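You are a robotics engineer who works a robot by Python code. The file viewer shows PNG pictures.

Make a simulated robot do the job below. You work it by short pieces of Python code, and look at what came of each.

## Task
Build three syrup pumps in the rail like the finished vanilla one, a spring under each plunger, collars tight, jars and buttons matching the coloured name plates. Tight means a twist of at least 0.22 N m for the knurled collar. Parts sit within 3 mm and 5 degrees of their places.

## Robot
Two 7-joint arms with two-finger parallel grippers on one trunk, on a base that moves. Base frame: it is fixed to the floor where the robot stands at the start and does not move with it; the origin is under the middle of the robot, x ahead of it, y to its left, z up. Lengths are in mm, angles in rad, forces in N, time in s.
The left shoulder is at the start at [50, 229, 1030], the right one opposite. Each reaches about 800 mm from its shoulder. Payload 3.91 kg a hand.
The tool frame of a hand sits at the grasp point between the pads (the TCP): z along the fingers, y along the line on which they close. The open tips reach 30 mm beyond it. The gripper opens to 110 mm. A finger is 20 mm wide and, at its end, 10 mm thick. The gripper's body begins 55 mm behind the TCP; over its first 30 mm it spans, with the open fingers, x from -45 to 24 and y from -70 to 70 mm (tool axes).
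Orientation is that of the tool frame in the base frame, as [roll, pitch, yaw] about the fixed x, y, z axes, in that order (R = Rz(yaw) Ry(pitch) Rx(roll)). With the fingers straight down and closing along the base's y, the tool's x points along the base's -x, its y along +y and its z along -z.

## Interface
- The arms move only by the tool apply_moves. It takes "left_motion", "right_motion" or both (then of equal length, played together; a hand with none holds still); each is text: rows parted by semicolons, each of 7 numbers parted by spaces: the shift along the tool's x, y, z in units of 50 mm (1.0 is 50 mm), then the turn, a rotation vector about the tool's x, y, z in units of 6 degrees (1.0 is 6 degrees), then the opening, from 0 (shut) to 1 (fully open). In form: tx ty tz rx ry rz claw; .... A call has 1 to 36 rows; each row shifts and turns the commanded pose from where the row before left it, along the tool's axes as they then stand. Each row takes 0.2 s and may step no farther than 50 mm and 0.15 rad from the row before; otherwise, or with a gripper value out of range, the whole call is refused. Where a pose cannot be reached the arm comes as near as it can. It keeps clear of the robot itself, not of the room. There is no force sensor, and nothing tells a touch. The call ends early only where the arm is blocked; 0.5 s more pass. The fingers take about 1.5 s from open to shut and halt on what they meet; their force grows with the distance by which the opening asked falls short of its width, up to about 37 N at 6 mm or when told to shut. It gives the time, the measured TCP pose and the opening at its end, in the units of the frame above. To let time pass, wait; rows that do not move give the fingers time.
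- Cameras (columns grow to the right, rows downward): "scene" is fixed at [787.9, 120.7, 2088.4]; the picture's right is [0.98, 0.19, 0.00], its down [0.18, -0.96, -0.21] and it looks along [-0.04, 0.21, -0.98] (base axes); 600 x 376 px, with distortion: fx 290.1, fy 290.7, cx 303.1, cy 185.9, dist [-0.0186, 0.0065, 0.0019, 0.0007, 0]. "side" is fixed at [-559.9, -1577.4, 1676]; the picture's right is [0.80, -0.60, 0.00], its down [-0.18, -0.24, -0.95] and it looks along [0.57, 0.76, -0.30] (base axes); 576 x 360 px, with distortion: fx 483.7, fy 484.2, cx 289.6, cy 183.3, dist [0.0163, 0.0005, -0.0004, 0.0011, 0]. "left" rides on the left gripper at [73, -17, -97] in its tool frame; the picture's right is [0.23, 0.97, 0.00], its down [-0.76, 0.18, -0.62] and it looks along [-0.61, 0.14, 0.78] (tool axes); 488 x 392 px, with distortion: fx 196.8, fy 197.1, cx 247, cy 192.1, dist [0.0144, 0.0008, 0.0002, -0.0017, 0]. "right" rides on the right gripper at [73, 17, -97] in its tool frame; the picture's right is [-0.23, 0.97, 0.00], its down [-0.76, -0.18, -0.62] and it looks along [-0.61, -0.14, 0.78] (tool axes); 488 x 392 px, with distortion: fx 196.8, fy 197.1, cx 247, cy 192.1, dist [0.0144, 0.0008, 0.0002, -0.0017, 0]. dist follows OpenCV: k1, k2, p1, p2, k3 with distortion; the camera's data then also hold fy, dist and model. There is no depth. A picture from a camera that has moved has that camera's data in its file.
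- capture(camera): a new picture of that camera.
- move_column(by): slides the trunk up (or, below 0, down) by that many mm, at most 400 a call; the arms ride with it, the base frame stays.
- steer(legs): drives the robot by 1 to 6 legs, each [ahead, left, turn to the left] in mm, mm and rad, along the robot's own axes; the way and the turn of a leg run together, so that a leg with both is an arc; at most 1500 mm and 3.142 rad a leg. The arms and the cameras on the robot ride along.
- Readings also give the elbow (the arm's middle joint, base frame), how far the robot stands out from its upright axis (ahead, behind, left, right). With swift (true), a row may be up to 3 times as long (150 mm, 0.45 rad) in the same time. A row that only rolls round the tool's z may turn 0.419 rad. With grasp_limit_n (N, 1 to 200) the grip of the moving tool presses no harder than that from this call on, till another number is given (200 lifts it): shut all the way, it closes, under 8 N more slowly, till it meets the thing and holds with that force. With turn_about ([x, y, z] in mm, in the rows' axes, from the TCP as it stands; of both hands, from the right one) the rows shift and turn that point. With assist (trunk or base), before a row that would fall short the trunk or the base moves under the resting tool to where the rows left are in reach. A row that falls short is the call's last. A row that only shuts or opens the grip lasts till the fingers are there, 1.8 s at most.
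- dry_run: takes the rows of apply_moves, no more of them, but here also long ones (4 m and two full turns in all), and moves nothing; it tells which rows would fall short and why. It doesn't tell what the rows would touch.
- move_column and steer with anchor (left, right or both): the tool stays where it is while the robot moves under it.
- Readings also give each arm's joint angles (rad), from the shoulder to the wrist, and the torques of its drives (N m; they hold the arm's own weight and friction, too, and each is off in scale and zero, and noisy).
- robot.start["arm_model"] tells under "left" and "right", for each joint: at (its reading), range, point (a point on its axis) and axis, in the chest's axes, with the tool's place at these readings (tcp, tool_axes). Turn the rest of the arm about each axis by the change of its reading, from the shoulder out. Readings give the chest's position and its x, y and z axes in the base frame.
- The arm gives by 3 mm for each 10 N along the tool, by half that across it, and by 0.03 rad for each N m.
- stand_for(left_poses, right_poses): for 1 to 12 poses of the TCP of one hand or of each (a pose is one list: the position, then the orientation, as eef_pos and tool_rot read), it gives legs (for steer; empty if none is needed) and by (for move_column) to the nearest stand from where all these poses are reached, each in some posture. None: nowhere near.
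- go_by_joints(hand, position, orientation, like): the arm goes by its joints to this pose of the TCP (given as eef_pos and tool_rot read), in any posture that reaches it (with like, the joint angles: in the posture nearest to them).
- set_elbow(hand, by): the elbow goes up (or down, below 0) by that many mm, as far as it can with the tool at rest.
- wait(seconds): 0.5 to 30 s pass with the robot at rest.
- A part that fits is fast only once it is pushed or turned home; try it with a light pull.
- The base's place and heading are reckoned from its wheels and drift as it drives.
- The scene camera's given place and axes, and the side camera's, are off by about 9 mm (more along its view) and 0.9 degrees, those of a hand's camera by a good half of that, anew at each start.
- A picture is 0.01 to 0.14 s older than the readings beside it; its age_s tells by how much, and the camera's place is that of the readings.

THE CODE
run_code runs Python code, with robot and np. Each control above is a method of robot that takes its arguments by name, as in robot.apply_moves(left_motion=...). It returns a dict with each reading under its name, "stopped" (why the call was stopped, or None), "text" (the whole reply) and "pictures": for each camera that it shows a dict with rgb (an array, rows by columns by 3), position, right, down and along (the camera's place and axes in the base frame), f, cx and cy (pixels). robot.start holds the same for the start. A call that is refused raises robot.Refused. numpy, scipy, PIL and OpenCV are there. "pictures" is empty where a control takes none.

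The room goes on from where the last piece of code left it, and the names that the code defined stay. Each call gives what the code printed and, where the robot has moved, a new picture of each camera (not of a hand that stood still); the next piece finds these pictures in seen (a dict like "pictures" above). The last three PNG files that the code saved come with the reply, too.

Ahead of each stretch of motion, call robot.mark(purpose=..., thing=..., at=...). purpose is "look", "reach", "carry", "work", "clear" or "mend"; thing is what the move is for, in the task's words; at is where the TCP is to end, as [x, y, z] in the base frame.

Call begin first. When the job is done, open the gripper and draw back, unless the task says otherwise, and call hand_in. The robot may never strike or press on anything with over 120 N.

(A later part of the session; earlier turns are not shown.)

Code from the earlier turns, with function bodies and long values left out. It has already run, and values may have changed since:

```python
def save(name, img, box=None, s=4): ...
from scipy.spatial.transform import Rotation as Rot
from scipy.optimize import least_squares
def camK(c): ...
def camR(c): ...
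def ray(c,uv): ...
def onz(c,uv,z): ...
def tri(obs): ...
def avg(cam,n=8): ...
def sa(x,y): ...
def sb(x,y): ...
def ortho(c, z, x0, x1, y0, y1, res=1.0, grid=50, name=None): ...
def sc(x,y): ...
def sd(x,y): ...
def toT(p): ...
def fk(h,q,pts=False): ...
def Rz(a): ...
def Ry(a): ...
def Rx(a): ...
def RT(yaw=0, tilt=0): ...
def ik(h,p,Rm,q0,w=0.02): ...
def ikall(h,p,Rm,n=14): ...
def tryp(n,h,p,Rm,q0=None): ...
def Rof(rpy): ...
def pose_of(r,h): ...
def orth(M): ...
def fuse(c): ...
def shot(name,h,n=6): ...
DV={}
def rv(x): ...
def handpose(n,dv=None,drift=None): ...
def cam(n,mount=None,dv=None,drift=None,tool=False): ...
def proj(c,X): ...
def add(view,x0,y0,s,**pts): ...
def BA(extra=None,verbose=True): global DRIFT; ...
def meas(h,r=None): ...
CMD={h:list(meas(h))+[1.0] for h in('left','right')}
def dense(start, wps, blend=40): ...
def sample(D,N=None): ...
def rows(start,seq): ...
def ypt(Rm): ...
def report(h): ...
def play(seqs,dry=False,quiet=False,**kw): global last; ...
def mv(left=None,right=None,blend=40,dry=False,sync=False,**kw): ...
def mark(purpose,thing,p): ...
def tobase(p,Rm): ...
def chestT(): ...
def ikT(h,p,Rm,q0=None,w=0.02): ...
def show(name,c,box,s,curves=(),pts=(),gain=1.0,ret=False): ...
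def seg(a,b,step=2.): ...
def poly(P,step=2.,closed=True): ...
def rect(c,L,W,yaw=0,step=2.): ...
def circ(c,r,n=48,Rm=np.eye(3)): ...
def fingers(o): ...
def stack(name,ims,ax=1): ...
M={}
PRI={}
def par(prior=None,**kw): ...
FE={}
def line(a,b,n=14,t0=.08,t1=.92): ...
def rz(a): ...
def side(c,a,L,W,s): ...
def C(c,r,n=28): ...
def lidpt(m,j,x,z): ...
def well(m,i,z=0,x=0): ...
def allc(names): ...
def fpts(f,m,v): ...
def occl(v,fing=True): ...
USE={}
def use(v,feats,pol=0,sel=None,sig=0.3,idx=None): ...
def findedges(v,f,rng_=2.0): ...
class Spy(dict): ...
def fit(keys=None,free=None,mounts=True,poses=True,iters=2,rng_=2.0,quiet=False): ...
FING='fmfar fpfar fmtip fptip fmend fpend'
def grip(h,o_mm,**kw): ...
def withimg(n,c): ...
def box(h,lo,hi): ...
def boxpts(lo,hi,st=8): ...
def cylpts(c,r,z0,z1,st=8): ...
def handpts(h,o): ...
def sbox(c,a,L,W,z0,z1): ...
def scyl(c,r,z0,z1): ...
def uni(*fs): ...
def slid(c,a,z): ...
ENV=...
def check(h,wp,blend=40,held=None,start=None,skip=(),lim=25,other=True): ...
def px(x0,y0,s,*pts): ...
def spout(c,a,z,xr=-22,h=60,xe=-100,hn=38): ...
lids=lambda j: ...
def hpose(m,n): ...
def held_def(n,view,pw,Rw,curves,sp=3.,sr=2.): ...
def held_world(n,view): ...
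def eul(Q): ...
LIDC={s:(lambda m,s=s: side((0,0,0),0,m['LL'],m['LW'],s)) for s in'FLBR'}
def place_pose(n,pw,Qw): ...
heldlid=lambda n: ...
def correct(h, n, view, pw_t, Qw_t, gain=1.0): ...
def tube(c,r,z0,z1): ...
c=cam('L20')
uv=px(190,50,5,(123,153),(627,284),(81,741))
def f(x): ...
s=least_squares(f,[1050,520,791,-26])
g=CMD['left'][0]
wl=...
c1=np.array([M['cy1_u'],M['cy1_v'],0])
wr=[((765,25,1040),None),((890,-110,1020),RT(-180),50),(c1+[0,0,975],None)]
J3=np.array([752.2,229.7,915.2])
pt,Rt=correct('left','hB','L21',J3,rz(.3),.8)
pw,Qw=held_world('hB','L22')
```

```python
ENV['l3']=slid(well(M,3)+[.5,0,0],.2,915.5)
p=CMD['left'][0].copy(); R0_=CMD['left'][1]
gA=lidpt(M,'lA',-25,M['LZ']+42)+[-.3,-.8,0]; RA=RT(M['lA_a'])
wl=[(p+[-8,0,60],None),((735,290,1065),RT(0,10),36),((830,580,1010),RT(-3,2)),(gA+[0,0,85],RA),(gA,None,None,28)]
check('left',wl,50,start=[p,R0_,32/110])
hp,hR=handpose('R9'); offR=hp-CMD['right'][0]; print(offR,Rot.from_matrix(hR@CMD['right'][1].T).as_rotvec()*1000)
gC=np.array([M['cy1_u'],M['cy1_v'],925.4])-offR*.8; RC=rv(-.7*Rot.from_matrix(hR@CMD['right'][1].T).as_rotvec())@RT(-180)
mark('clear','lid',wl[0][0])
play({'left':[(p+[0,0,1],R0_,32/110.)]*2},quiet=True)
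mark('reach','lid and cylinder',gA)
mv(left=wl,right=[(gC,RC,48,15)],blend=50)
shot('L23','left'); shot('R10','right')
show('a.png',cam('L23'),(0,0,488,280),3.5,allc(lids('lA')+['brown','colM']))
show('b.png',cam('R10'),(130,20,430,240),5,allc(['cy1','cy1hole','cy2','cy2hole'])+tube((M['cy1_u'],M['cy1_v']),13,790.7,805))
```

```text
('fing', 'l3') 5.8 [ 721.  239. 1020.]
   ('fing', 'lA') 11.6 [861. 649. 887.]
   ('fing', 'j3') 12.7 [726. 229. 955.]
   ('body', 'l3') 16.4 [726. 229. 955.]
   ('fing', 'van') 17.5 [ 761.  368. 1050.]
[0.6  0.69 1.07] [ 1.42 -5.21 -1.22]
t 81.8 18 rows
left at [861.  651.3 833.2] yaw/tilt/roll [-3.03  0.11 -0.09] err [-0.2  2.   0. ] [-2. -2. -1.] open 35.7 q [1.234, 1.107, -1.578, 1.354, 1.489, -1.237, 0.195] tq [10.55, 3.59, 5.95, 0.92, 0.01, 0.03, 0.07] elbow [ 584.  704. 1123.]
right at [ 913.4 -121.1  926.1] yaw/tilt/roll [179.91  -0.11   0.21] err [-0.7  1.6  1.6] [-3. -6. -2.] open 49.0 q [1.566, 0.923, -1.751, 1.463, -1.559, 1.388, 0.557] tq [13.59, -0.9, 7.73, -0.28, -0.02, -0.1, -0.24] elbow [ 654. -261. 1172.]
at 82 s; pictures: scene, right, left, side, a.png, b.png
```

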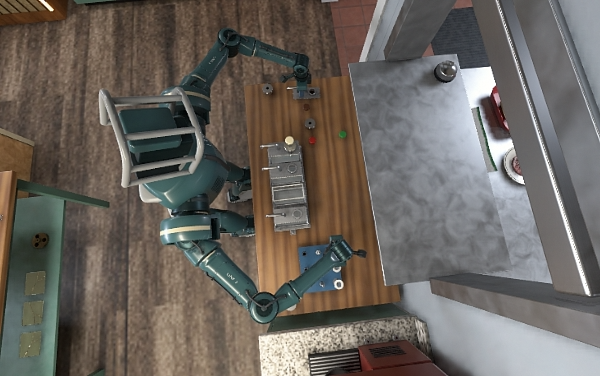

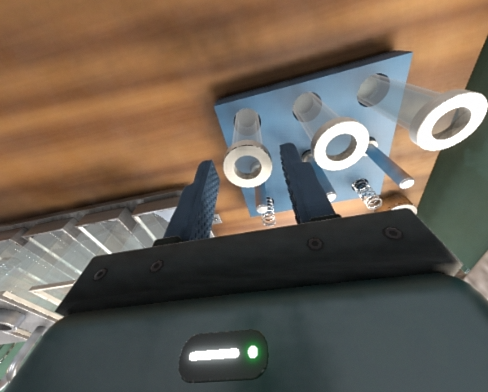

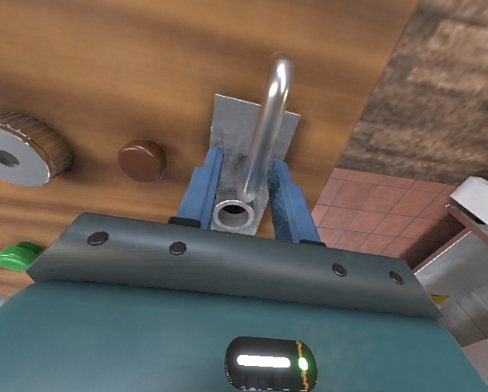

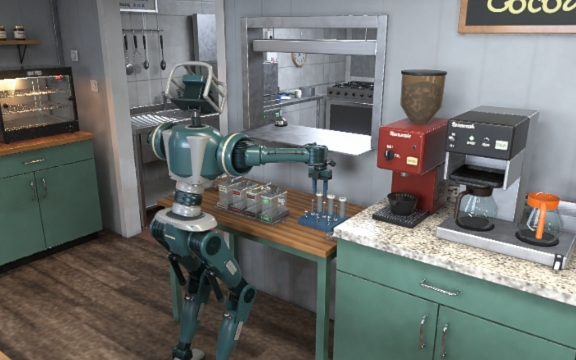

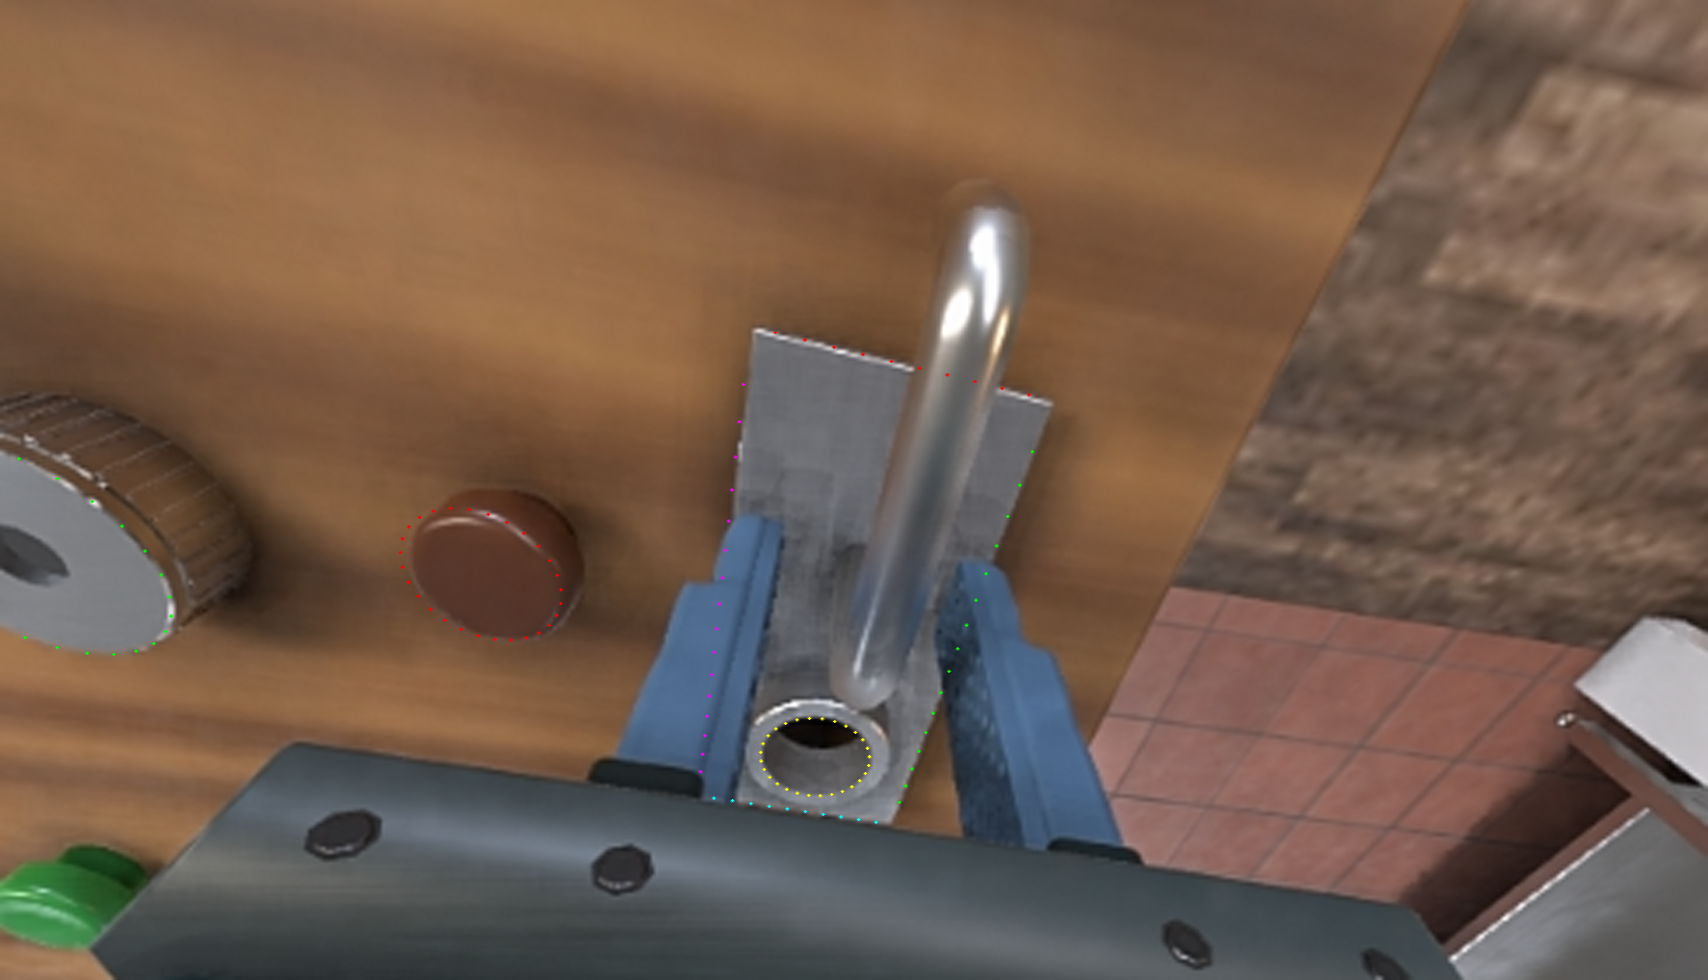

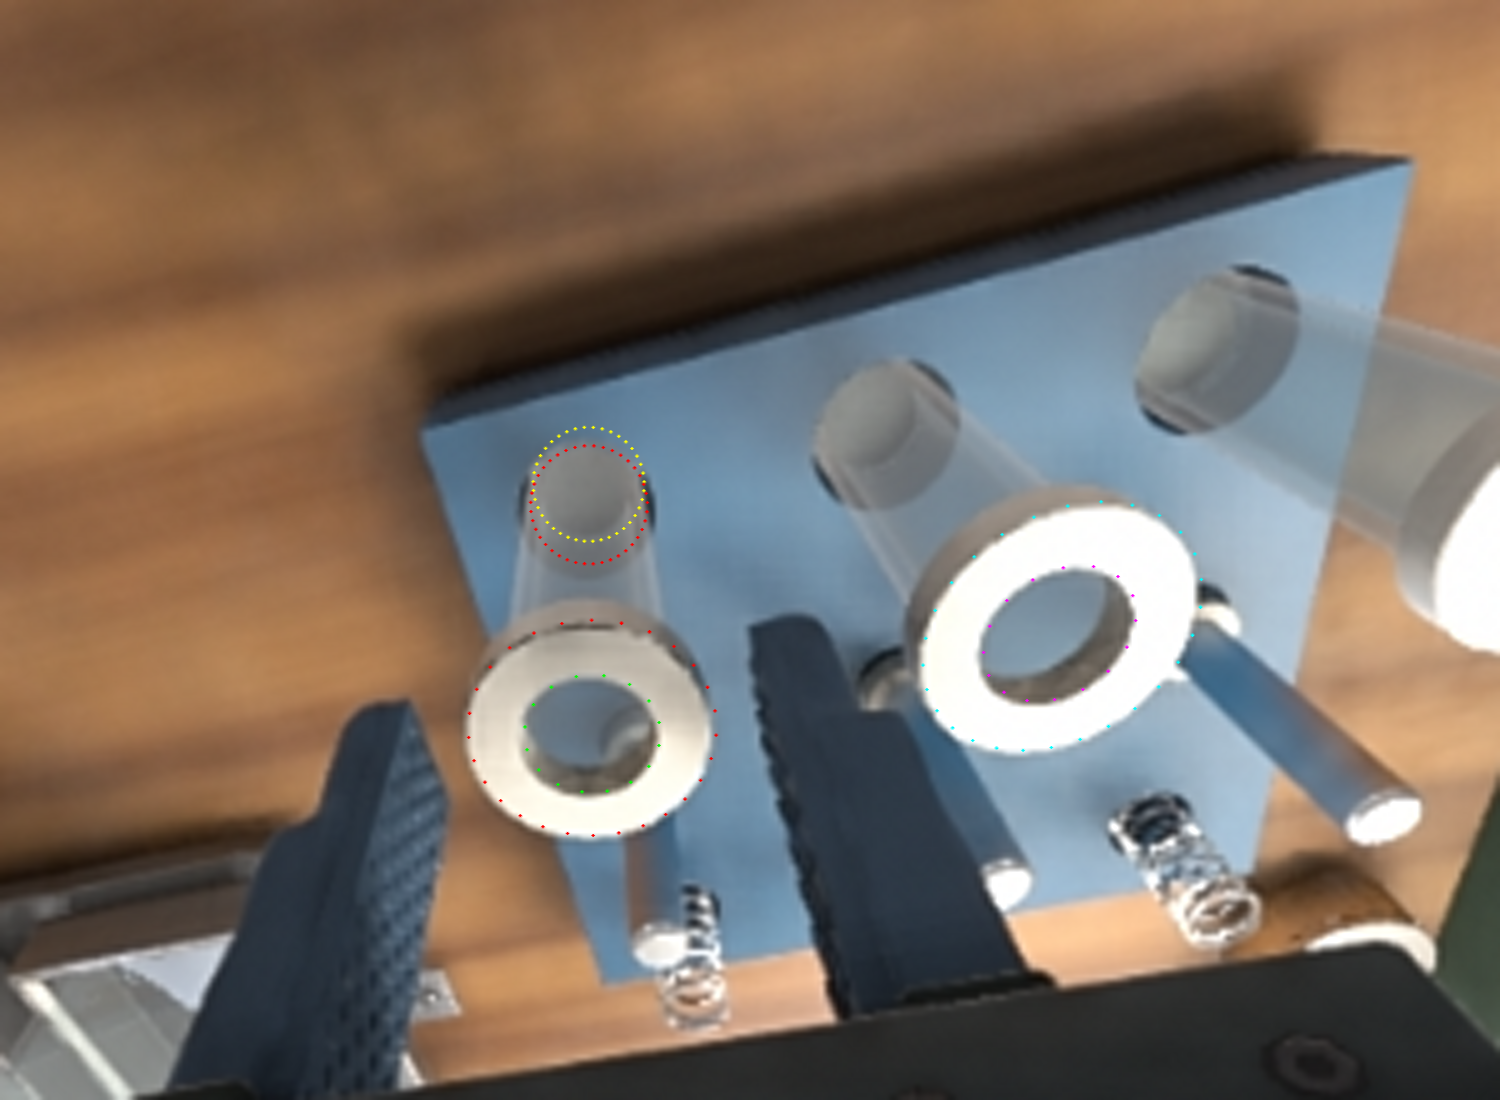

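```python
use('R10','cy1 cy2',1,'far'); use('R10','cy1hole cy2hole',-1); use('L23','lAR lAL',0,sig=.4); use('L23','lAF',1,sig=.5,idx=[0,1,2,3,4,8,9]); use('L23','lAhole',0,'near',.4); use('L23','colM brown',0,'far',.4)
fit(quiet=True); print(handpose('R10')[0],handpose('L23')[0])
hp,hR=handpose('R10'); d=np.array([M['cy1_u'],M['cy1_v'],925.3])-hp; print(d)
hpL,_=handpose('L23'); dL=lidpt(M,'lA',-25,M['LZ']+42)-hpL; print(dL)
mark('reach','lid and cylinder',gA)
pl=CMD['left'][0]+[0,dL[1]*.8,0]; pr=CMD['right'][0]+d*.8
play({'left':[(pl,CMD['left'][1],25/110),(pl,CMD['left'][1],0),(pl,CMD['left'][1],0)],'right':[(pr,CMD['right'][1],45/110),(pr,CMD['right'][1],0),(pr,CMD['right'][1],0)]},grasp_limit_n=32)
shot('L24','left'); shot('R11','right')
fA=held_def('hA','L24',lidpt(M,'lA',0,M['LZ']),rz(M['lA_a']),LIDC,sr=1); PRI['hArx']=(0,.2);PRI['hAry']=(0,.2); PRI['hAz']=(M['hAz'],.5)
use('L24','hAR hAL',0,sig=.4); use('L24','hAF',1,sig=.5,idx=[0,1,2,3,4,8,9])
fit([k for k in USE if k[0]=='L24'],free=fA,mounts=False,poses=False,rng_=2.5); pw,Qw=held_world('hA','L24'); print(pw,eul(Qw))
for k in[k for k in USE if k[0]=='L24']: USE.pop(k)
stack('a.png',[show(0,cam('L24',tool=True),(190,40,340,240),5,[FE['hA'+s](M,0) for s in LIDC],ret=1),show(0,cam('R11'),(170,80,330,230),6,allc(['cy1','cy1hole']),ret=1)])
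```

```text
BR=16.21(0.2) BZ=801.10(0.5) CR=25.02(0.1) CZ=804.28(0.4) Ch=5.95(0.1) JL=130.70(0.1) JW=60.59(0.1) JZ=900.21(0.4) JZW=912.26(0.4) LL=132.60(0.2) LW=60.30(0.1) LZ=791.09(0.4) NO=28.29(0.1) NRi=14.12(0.1) NRo=18.93(0.2) NZ=805.69(0.5) VBZ=1004.17(0.5) VCZ=943.97(0.4) VZ=915.88(0.4) WL=142.83(0.4) WP=96.20(0.1) WW=74.14(0.3) WZ=817.46(0.6) W_a=0.26(0.1) W_u=752.47(0.3) W_v=37.52(0.3) YR=17.92(0.1) YZ=902.98(0.4) Yi=9.90(0.1) brown_u=876.65(0.4) brown_v=570.35(0.3) ce_a=3.06(0.2) ce_u=1073.35(0.7) ce_v=661.05(0.3) ch_a=-1.07(0.1) ch_u=763.74(0.2) ch_v=458.32(0.2) colL_u=696.33(0.3) colL_v=686.43(0.4) colM_u=885.29(0.3) colM_v=480.47(0.2) colR_u=713.28(0.4) colR_v=-321.96(0.4) cy1_u=914.54(0.2) cy1_v=-121.89(0.2) cy2_u=914.98(0.2) cy2_v=-186.91(0.3) cy3_u=915.45(0.3) cy3_v=-252.04(0.4) fgap=0.83(0.1) ftip=29.82(0.3) fw=9.76(0.1) green_u=1035.48(0.5) green_v=410.13(0.5) j1_a=0.35(0.2) j1_u=752.90(0.2) j1_v=38.08(0.3) j2_a=0.26(0.1) j2_u=752.17(0.2) j2_v=133.25(0.2) j3_a=0.58(0.3) j3_u=752.80(0.2) j3_v=229.83(0.4) k1_a=0.29(0.2) k1_u=752.30(0.2) k1_v=37.54(0.2) k1_z=915.60(0.5) lA_a=-3.13(0.2) lA_u=886.47(0.3) lA_v=648.95(0.2) lB_a=-26.56(0.2) lB_u=1049.95(0.4) lB_v=519.74(0.3) lR_a=92.36(0.1) lR_u=645.06(0.2) lR_v=-174.43(0.3) li_a=21.81(0.1) li_u=684.44(0.2) li_v=573.98(0.2) red_u=887.87(0.3) red_v=394.57(0.3)
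mount {'left': array([ 0.7 ,  0.86, -2.3 ,  1.89,  9.1 ,  7.33]), 'right': array([ 0.7 ,  0.18, -3.  ,  0.51,  0.2 ,  2.44])} [0.16 0.11 0.31 0.56 0.83 0.6  0.19 0.14 0.33 0.74 0.9  0.77]
R2:fpfar 14 -0.48/0.07 | R3:fpfar 14 -0.41/0.12 | L2:w2B 7 -0.72/0.41 | S:chF 10 -0.46/0.08 | S:chR 16 -0.60/0.08 | S:liF 10 -0.42/0.08 | S:liR 16 -0.61/0.03 | L5:w1B 8 0.48/0.12 | L7:w1B 3 0.43/0.09 | R4:fpfar 14 0.94/0.06 | R4:fptip 6 -0.75/0.09 | R8:fpfar 14 0.73/0.13 | R8:fptip 6 -0.50/0.17 | R7:j2L 16 -1.05/0.18
[ 913.93 -121.77  926.06] [861.28 650.74 834.23]
[ 0.61 -0.12 -0.76]
[ 0.22 -0.43 -1.14]
t 83.4 3 rows
left at [862.  651.2 833.7] yaw/tilt/roll [-3.03  0.11 -0.09] err [0.8 2.2 0.5] [-2. -2. -1.] open 10.7 q [1.232, 1.107, -1.576, 1.358, 1.485, -1.237, 0.199] tq [10.86, 3.02, 5.79, 0.59, 0.07, -0.12, 0.02] elbow [ 584.  704. 1123.]
right at [ 915.5 -120.7  924.6] yaw/tilt/roll [179.91  -0.11   0.21] err [0.9 2.1 0.7] [-3. -6. -2.] open 35.1 q [1.562, 0.922, -1.751, 1.459, -1.559, 1.386, 0.555] tq [13.39, -1.06, 7.45, -0.47, 0.05, -0.11, -0.2] elbow [ 655. -259. 1173.]
hArx=0.01(0.2) hAry=-0.03(0.2) hArz=-0.02(0.4) hAx=-25.40(0.2) hAy=0.01(0.3) hAz=42.78(0.4)
L24:hAR 6 0.05/0.08 | L24:hAL 5 0.12/0.04 | L24:hAF 7 -0.04/0.06
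[887.89 648.88 790.89] [-0.01 -0.03 -3.11]
at 83 s; pictures: scene, right, left, side, a.png
```

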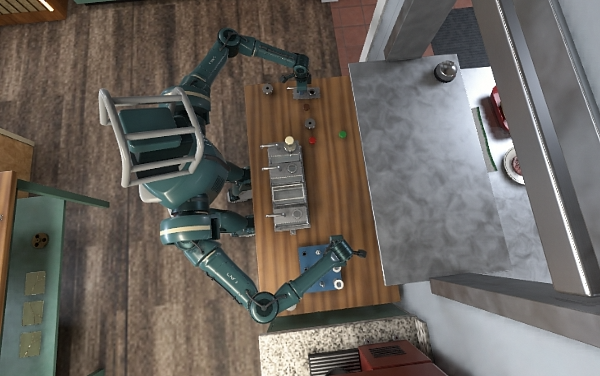

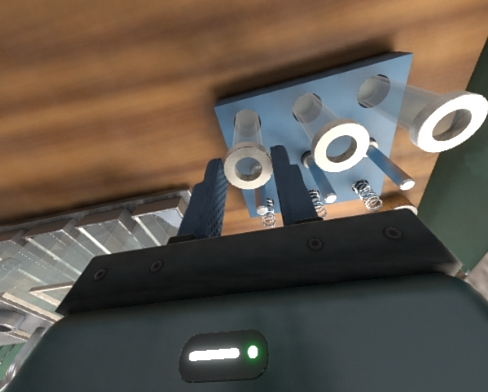

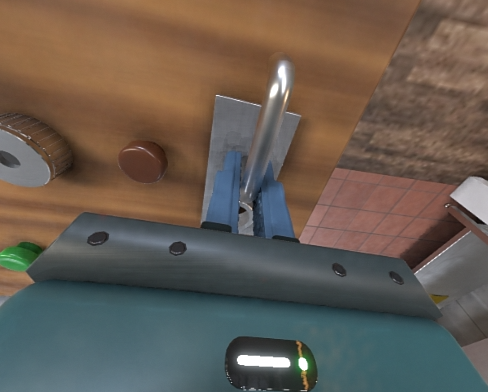

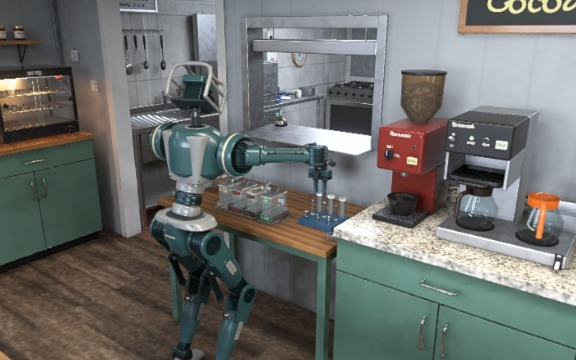

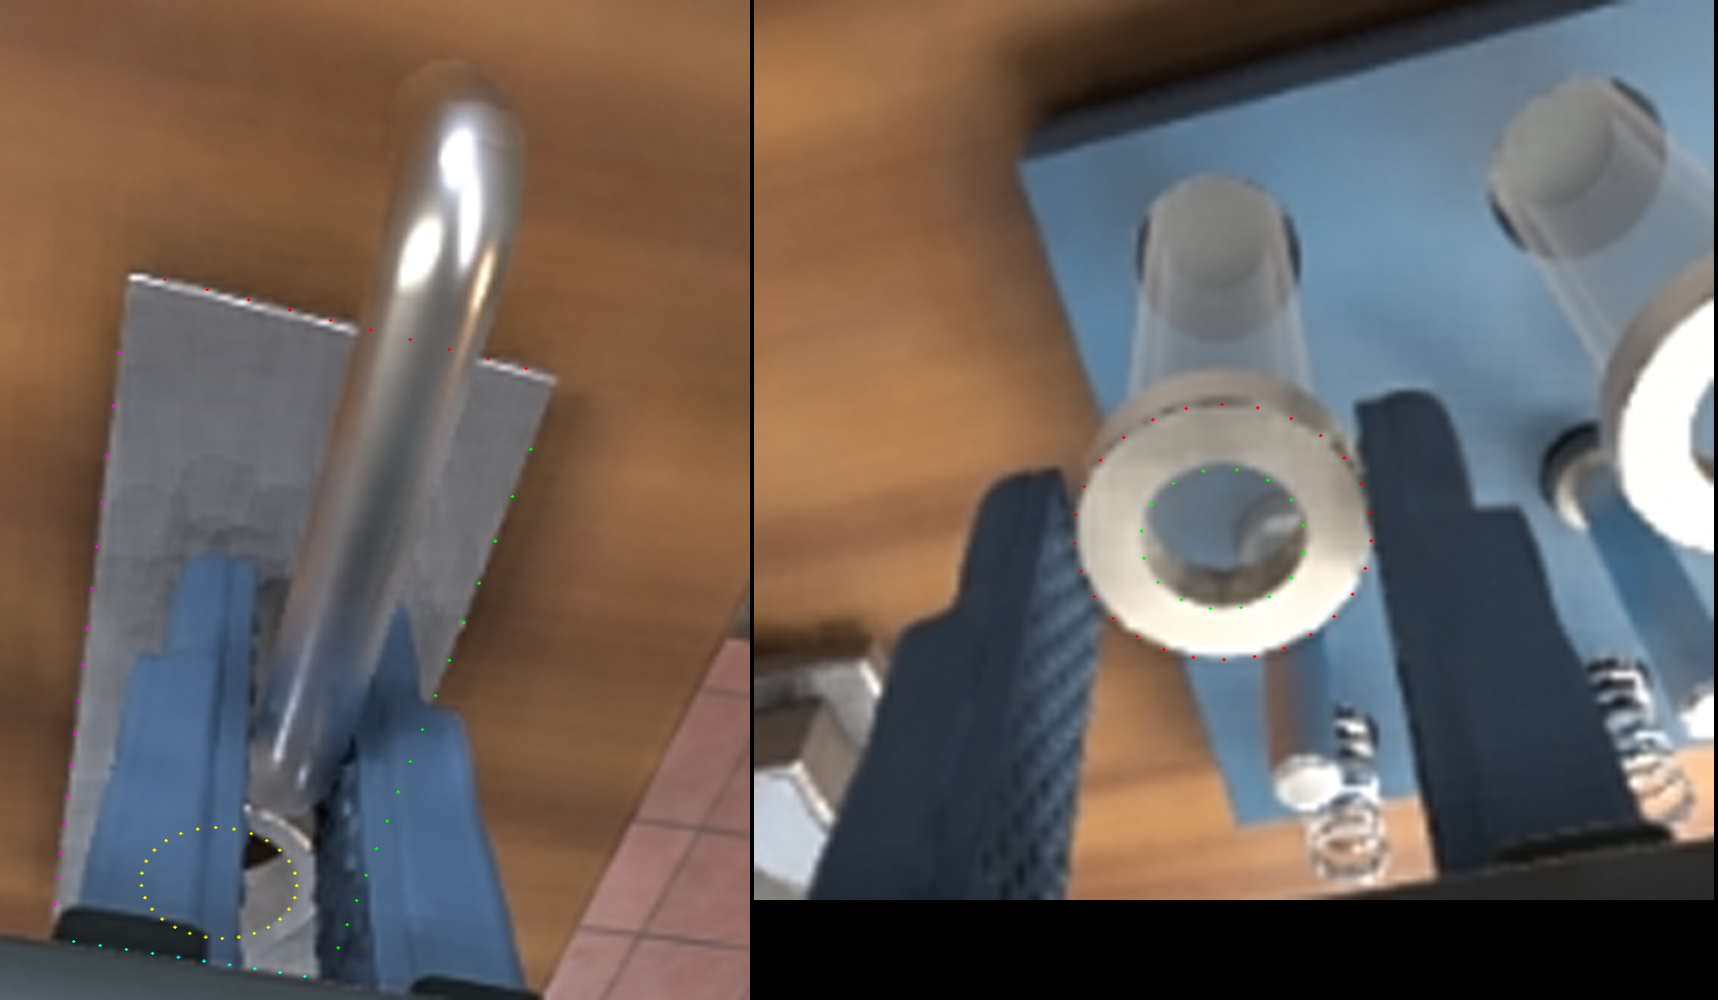

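```python
J2=np.array([752.2,133.4,915.4]); pt,Rt=place_pose('hA',J2+[0,0,30],rz(.25)); print(pt,ypt(Rt))
g=CMD['left'][0]
wl=[(g+[0,0,45],None,None,30),((835,560,1010),RT(-2)),((780,370,1085),None),((735,175,1075),Rt),(pt+[0,-.5,35],None),(pt+[0,-.5,0],None,None,25)]
ENV.pop('lA'); check('left',wl,50,heldlid('hA'))
mark('carry','lid',pt); mv(left=wl,blend=50); shot('L25','left')
stack('a.png',[show(0,cam('L25'),(0,0,450,260),2.6,allc(['j2F','j2L','j2B','j2R']+lids('k1')+lids('k3')),ret=1),show(0,cam('L25',tool=True),(190,40,340,240),4,[FE['hA'+s](M,0) for s in LIDC],ret=1)])
```

```text
[726.73 133.31 988.14] [ 0.35  0.09 -0.1 ]
   ('held', 'table') 1.3 [861. 649. 834.]
   ('held', 'van') 20.7 [ 781.  370. 1080.]
   ('held', 'j2') 21.4 [727. 133. 988.]
t 87.9 20 rows
left at [727.1 133.5 989. ] yaw/tilt/roll [ 0.23  0.06 -0.09] err [0.3 0.7 0.9] [ 0.  1. -2.] open 10.7 q [1.571, 0.059, -1.569, 1.792, 1.569, -1.571, 1.719] tq [12.07, 0.08, 6.89, 0.12, 0.0, 0.01, 0.02] elbow [ 748.  433. 1179.]
at 88 s; pictures: scene, left, side, a.png
```

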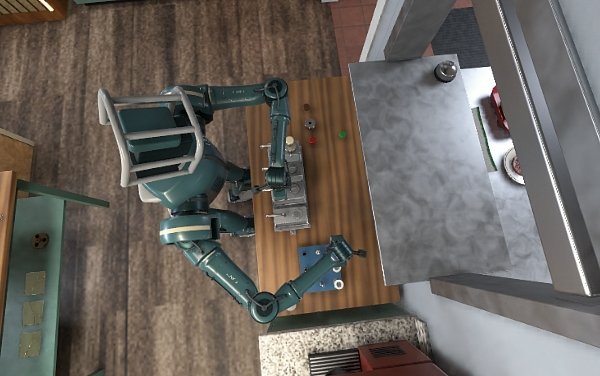

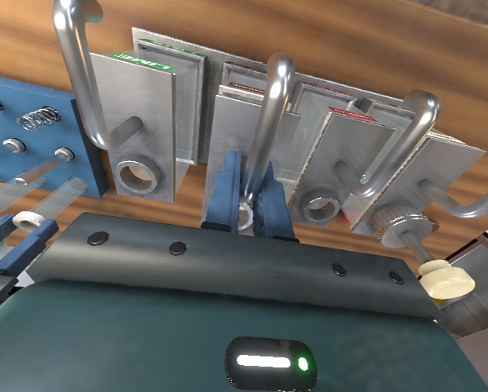

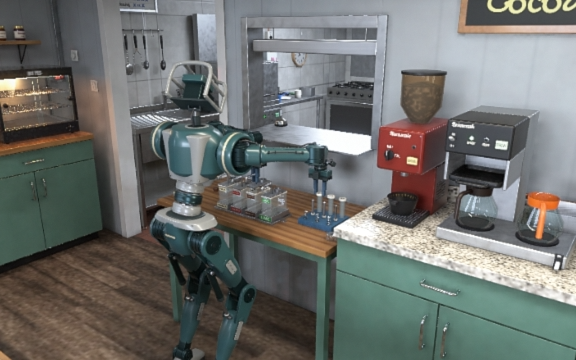

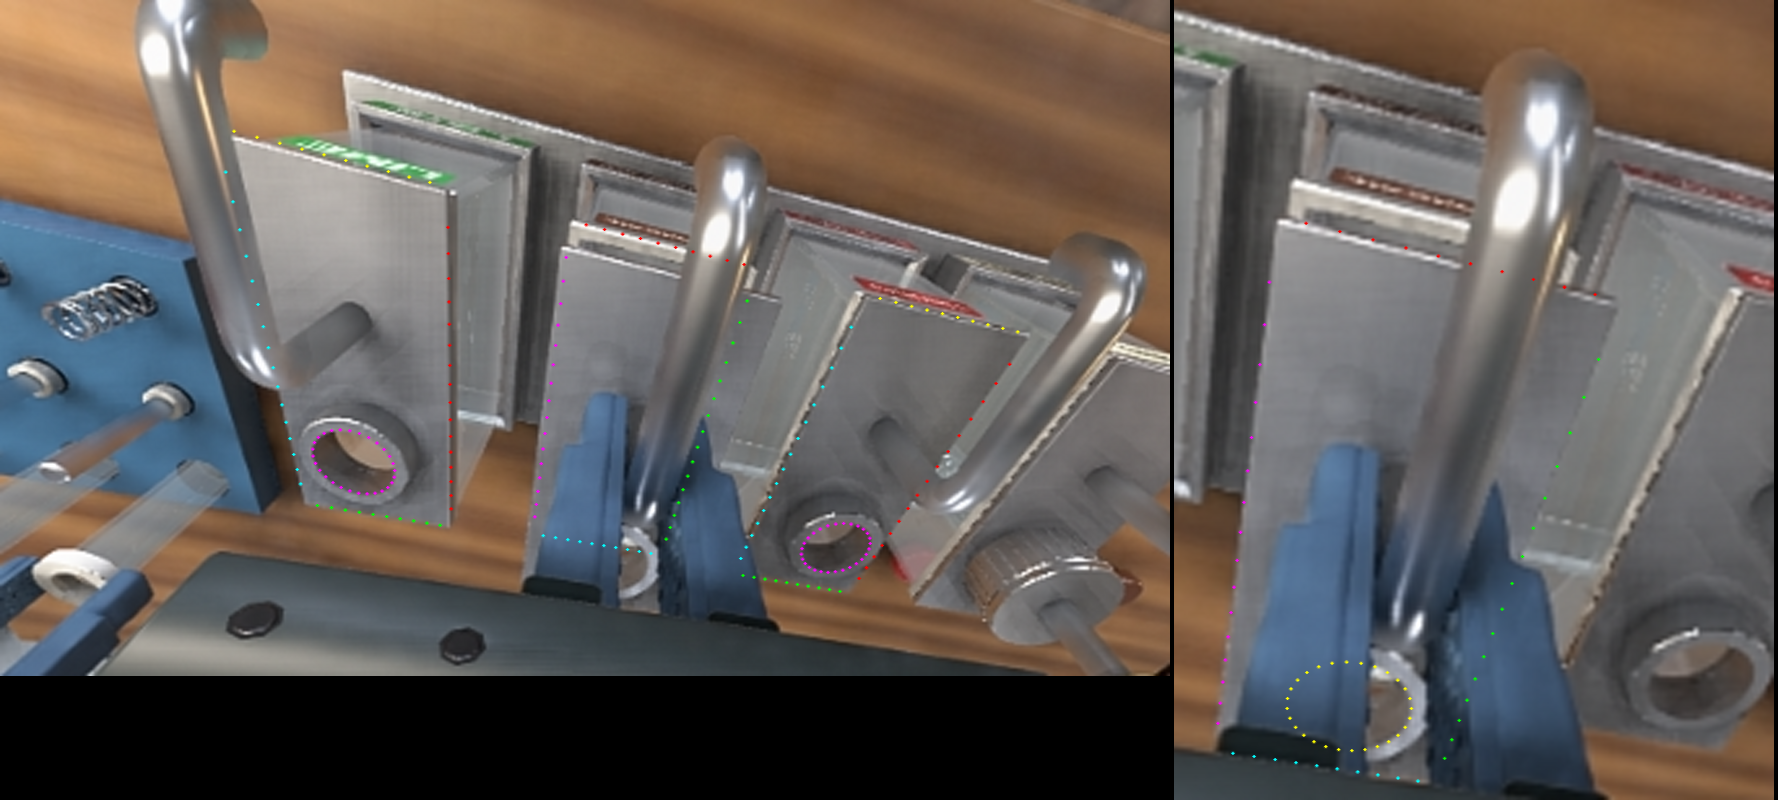

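```python
use('L25','k1B k3B',0,sig=.4); use('L25','k3L',0,sig=.4,idx=[0,1,2,3,4,13,14,15]); use('L25','k1R',0,sig=.4,idx=[0,1,2,3,4]); use('L25','k1hole k3hole',0,sig=.35); use('L25','k1neck k3neck',0,'far',.5)
fit(quiet=True); print(DV['L25'])
pw,Qw=held_world('hA','L25'); print(pw,eul(Qw))
J2=np.array([752.3,133.5,915.4]); pt,Rt=correct('left','hA','L25',J2,rz(.25),.9); print(pt,ypt(Rt))
mark('carry','lid',pt)
mv(left=[(pt+[0,0,16],Rt,None,14),(pt+[0,0,-1.5],None,None,8)]); shot('L26','left')
pw,Qw=held_world('hA','L26'); print(pw,eul(Qw))
stack('a.png',[show(0,cam('L26'),(0,0,450,260),2.6,[rect(J2,M['LL'],M['LW'],.25,5)]+allc(lids('k1')+lids('k3')),ret=1),show(0,cam('L26',tool=True),(190,40,340,240),4,[FE['hA'+s](M,0) for s in LIDC],ret=1)])
```

```text
BR=16.17(0.2) BZ=801.12(0.5) CR=25.03(0.1) CZ=804.30(0.4) Ch=5.95(0.1) JL=130.70(0.1) JW=60.59(0.1) JZ=900.23(0.4) JZW=912.31(0.4) LL=132.61(0.2) LW=60.31(0.1) LZ=791.10(0.4) NO=28.33(0.1) NRi=14.12(0.1) NRo=18.77(0.2) NZ=805.70(0.4) VBZ=1004.25(0.5) VCZ=944.01(0.4) VZ=915.91(0.4) WL=142.81(0.4) WP=96.20(0.1) WW=74.13(0.3) WZ=817.49(0.6) W_a=0.26(0.1) W_u=752.47(0.3) W_v=37.53(0.3) YR=17.92(0.1) YZ=903.00(0.4) Yi=9.90(0.1) brown_u=876.70(0.4) brown_v=570.46(0.3) ce_a=3.06(0.2) ce_u=1073.32(0.7) ce_v=661.07(0.3) ch_a=-1.07(0.1) ch_u=763.73(0.2) ch_v=458.32(0.2) colL_u=696.33(0.3) colL_v=686.42(0.4) colM_u=885.30(0.3) colM_v=480.48(0.2) colR_u=713.28(0.4) colR_v=-321.97(0.4) cy1_u=914.55(0.2) cy1_v=-121.90(0.2) cy2_u=914.99(0.2) cy2_v=-186.91(0.3) cy3_u=915.45(0.3) cy3_v=-252.05(0.4) fgap=0.84(0.1) ftip=29.81(0.3) fw=9.76(0.1) green_u=1035.49(0.5) green_v=410.08(0.5) j1_a=0.35(0.2) j1_u=752.93(0.2) j1_v=38.08(0.2) j2_a=0.27(0.1) j2_u=752.20(0.2) j2_v=133.25(0.2) j3_a=0.57(0.3) j3_u=752.82(0.2) j3_v=229.82(0.4) k1_a=0.29(0.2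) k1_u=752.30(0.2) k1_v=37.53(0.2) k1_z=915.79(0.4) k3_a=0.21(0.3) k3_u=751.58(1.1) k3_v=230.26(1.0) k3_z=915.09(1.3) lA_a=-3.12(0.2) lA_u=886.49(0.3) lA_v=648.96(0.2) lB_a=-26.57(0.2) lB_u=1049.96(0.4) lB_v=519.72(0.3) lR_a=92.35(0.1) lR_u=645.05(0.2) lR_v=-174.44(0.3) li_a=21.81(0.1) li_u=684.44(0.2) li_v=573.98(0.2) red_u=887.92(0.3) red_v=394.55(0.3)
mount {'left': array([ 0.71,  0.85, -2.33,  1.86,  9.08,  7.31]), 'right': array([ 0.71,  0.18, -3.03,  0.52,  0.2 ,  2.42])} [0.16 0.11 0.3  0.56 0.83 0.6  0.19 0.14 0.33 0.74 0.9  0.76]
R2:fpfar 14 -0.46/0.06 | L2:w2B 7 -0.74/0.44 | S:chF 10 -0.45/0.10 | S:chR 16 -0.60/0.08 | S:liF 10 -0.42/0.07 | S:liR 16 -0.62/0.03 | L5:w1B 8 0.48/0.11 | R4:fpfar 14 0.94/0.06 | R4:fptip 6 -0.76/0.10 | R8:fpfar 14 0.74/0.13 | R8:fptip 6 -0.51/0.17 | R7:j2L 16 -1.08/0.19
[-0.14 -0.02 -0.11  0.1   0.11 -0.06]
[752.3  134.19 945.98] [ 0.02 -0.02  0.12]
[726.75 132.21 957.63] [ 0.47  0.07 -0.12]
t 89.2 5 rows
left at [726.5 135.3 957.6] yaw/tilt/roll [ 0.23  0.06 -0.09] err [-0.3  3.1  1.5] [ 1.  0. -4.] open 10.7 q [1.52, 0.058, -1.62, 1.784, 1.508, -1.531, 1.716] tq [10.85, -0.82, 5.43, 0.27, 0.02, -0.02, -0.01] elbow [ 750.  436. 1159.]
[751.91 134.29 915.26] [0.02 0.   0.1 ]
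at 89 s; pictures: scene, left, side, a.png
```

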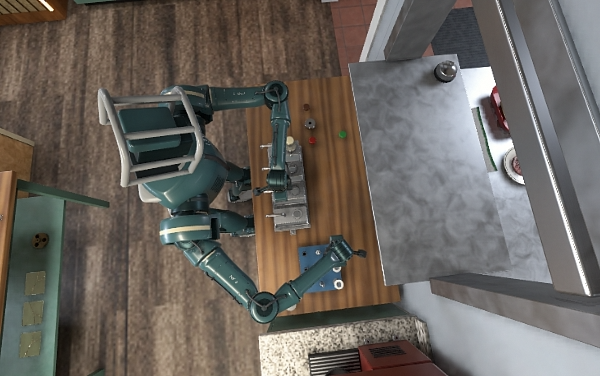

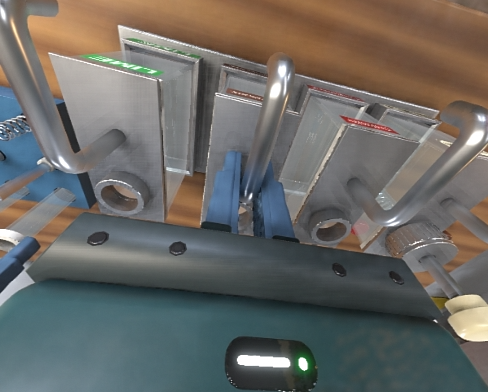

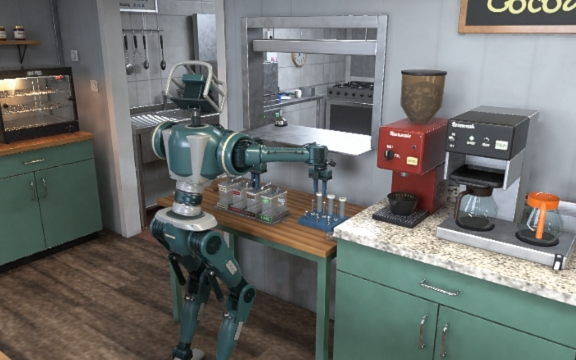

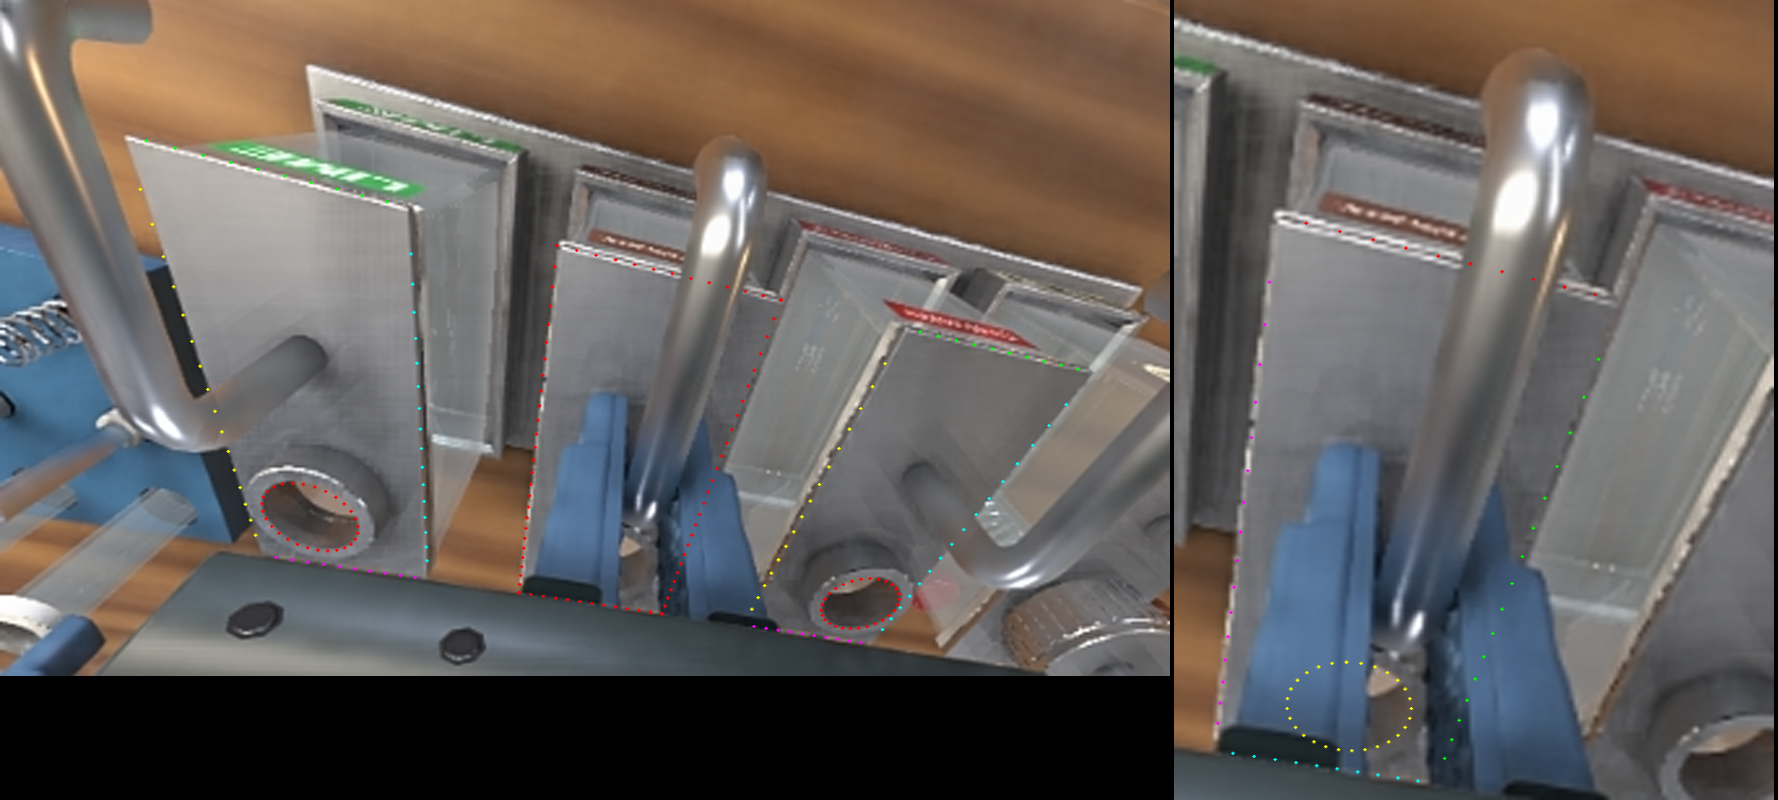

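```python
p=CMD['left'][0].copy(); R0_=CMD['left'][1]
mark('clear','lid',p+[10,0,75])
play({'left':[(p+[0,.5,1],R0_,32/110.)]*2},quiet=True)
mv(left=[(p+[2,1,45],None),(p+[14,8,80],None,56)],blend=20); shot('L27','left')
ENV['l2']=slid(well(M,2)+[.3,0,0],.2,915.5)
ct=cam('L2',tool=True)
for uv in px(110,125,9,(535,122),(440,97),(400,105),(268,250),(150,262),(0,410)):
    v=ray(ct,uv); o=ct['position']; print([(o+v*(x-o[0])/v[0]).round(1) for x in(10,7)])
for uv in px(0,0,4,(500,617),(310,803),(262,803),(165,888)):
    v=ray(ct,uv); o=ct['position']; print([(o+v*(x-o[0])/v[0]).round(1) for x in(10,7)])
show('a.png',cam('L27'),(40,0,460,240),4,allc(lids('k1')+lids('k2')+lids('k3')))
```

```text
t 91.3 4 rows
left at [ 740.9  142.8 1036.2] yaw/tilt/roll [ 0.23  0.17 -0.21] err [0.1 2.6 0.1] [-1. -2. -4.] open 55.5 q [1.665, 0.086, -1.497, 1.759, 1.674, -1.63, 1.667] tq [11.88, 0.27, 6.36, -0.08, 0.09, -0.06, 0.08] elbow [ 748.  440. 1207.]
[array([ 10. , -55.6,  28.3]), array([  7. , -57.5,  34.3])]
[array([ 10. , -62.7,  29.1]), array([  7. , -64.9,  35.2])]
[array([ 10. , -64.7,  26.5]), array([  7. , -67. ,  32.4])]
[array([ 10. , -64.4,   3.3]), array([  7. , -66.7,   8.2])]
[array([ 10. , -69.6,  -0.6]), array([  7. , -72.1,   4.1])]
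[array([ 10. , -69.3, -17.6]), array([  7. , -71.9, -13.7])]
[array([ 10. , -70.2,  -1.1]), array([  7. , -72.7,   3.5])]
[array([ 10. , -69.5, -40. ]), array([  7. , -72. , -37.2])]
[array([ 10. , -73.1, -40.9]), array([  7. , -75.7, -38.2])]
[array([ 10. , -73.1, -52. ]), array([  7. , -75.7, -49.7])]
at 91 s; pictures: scene, left, side, a.png
```

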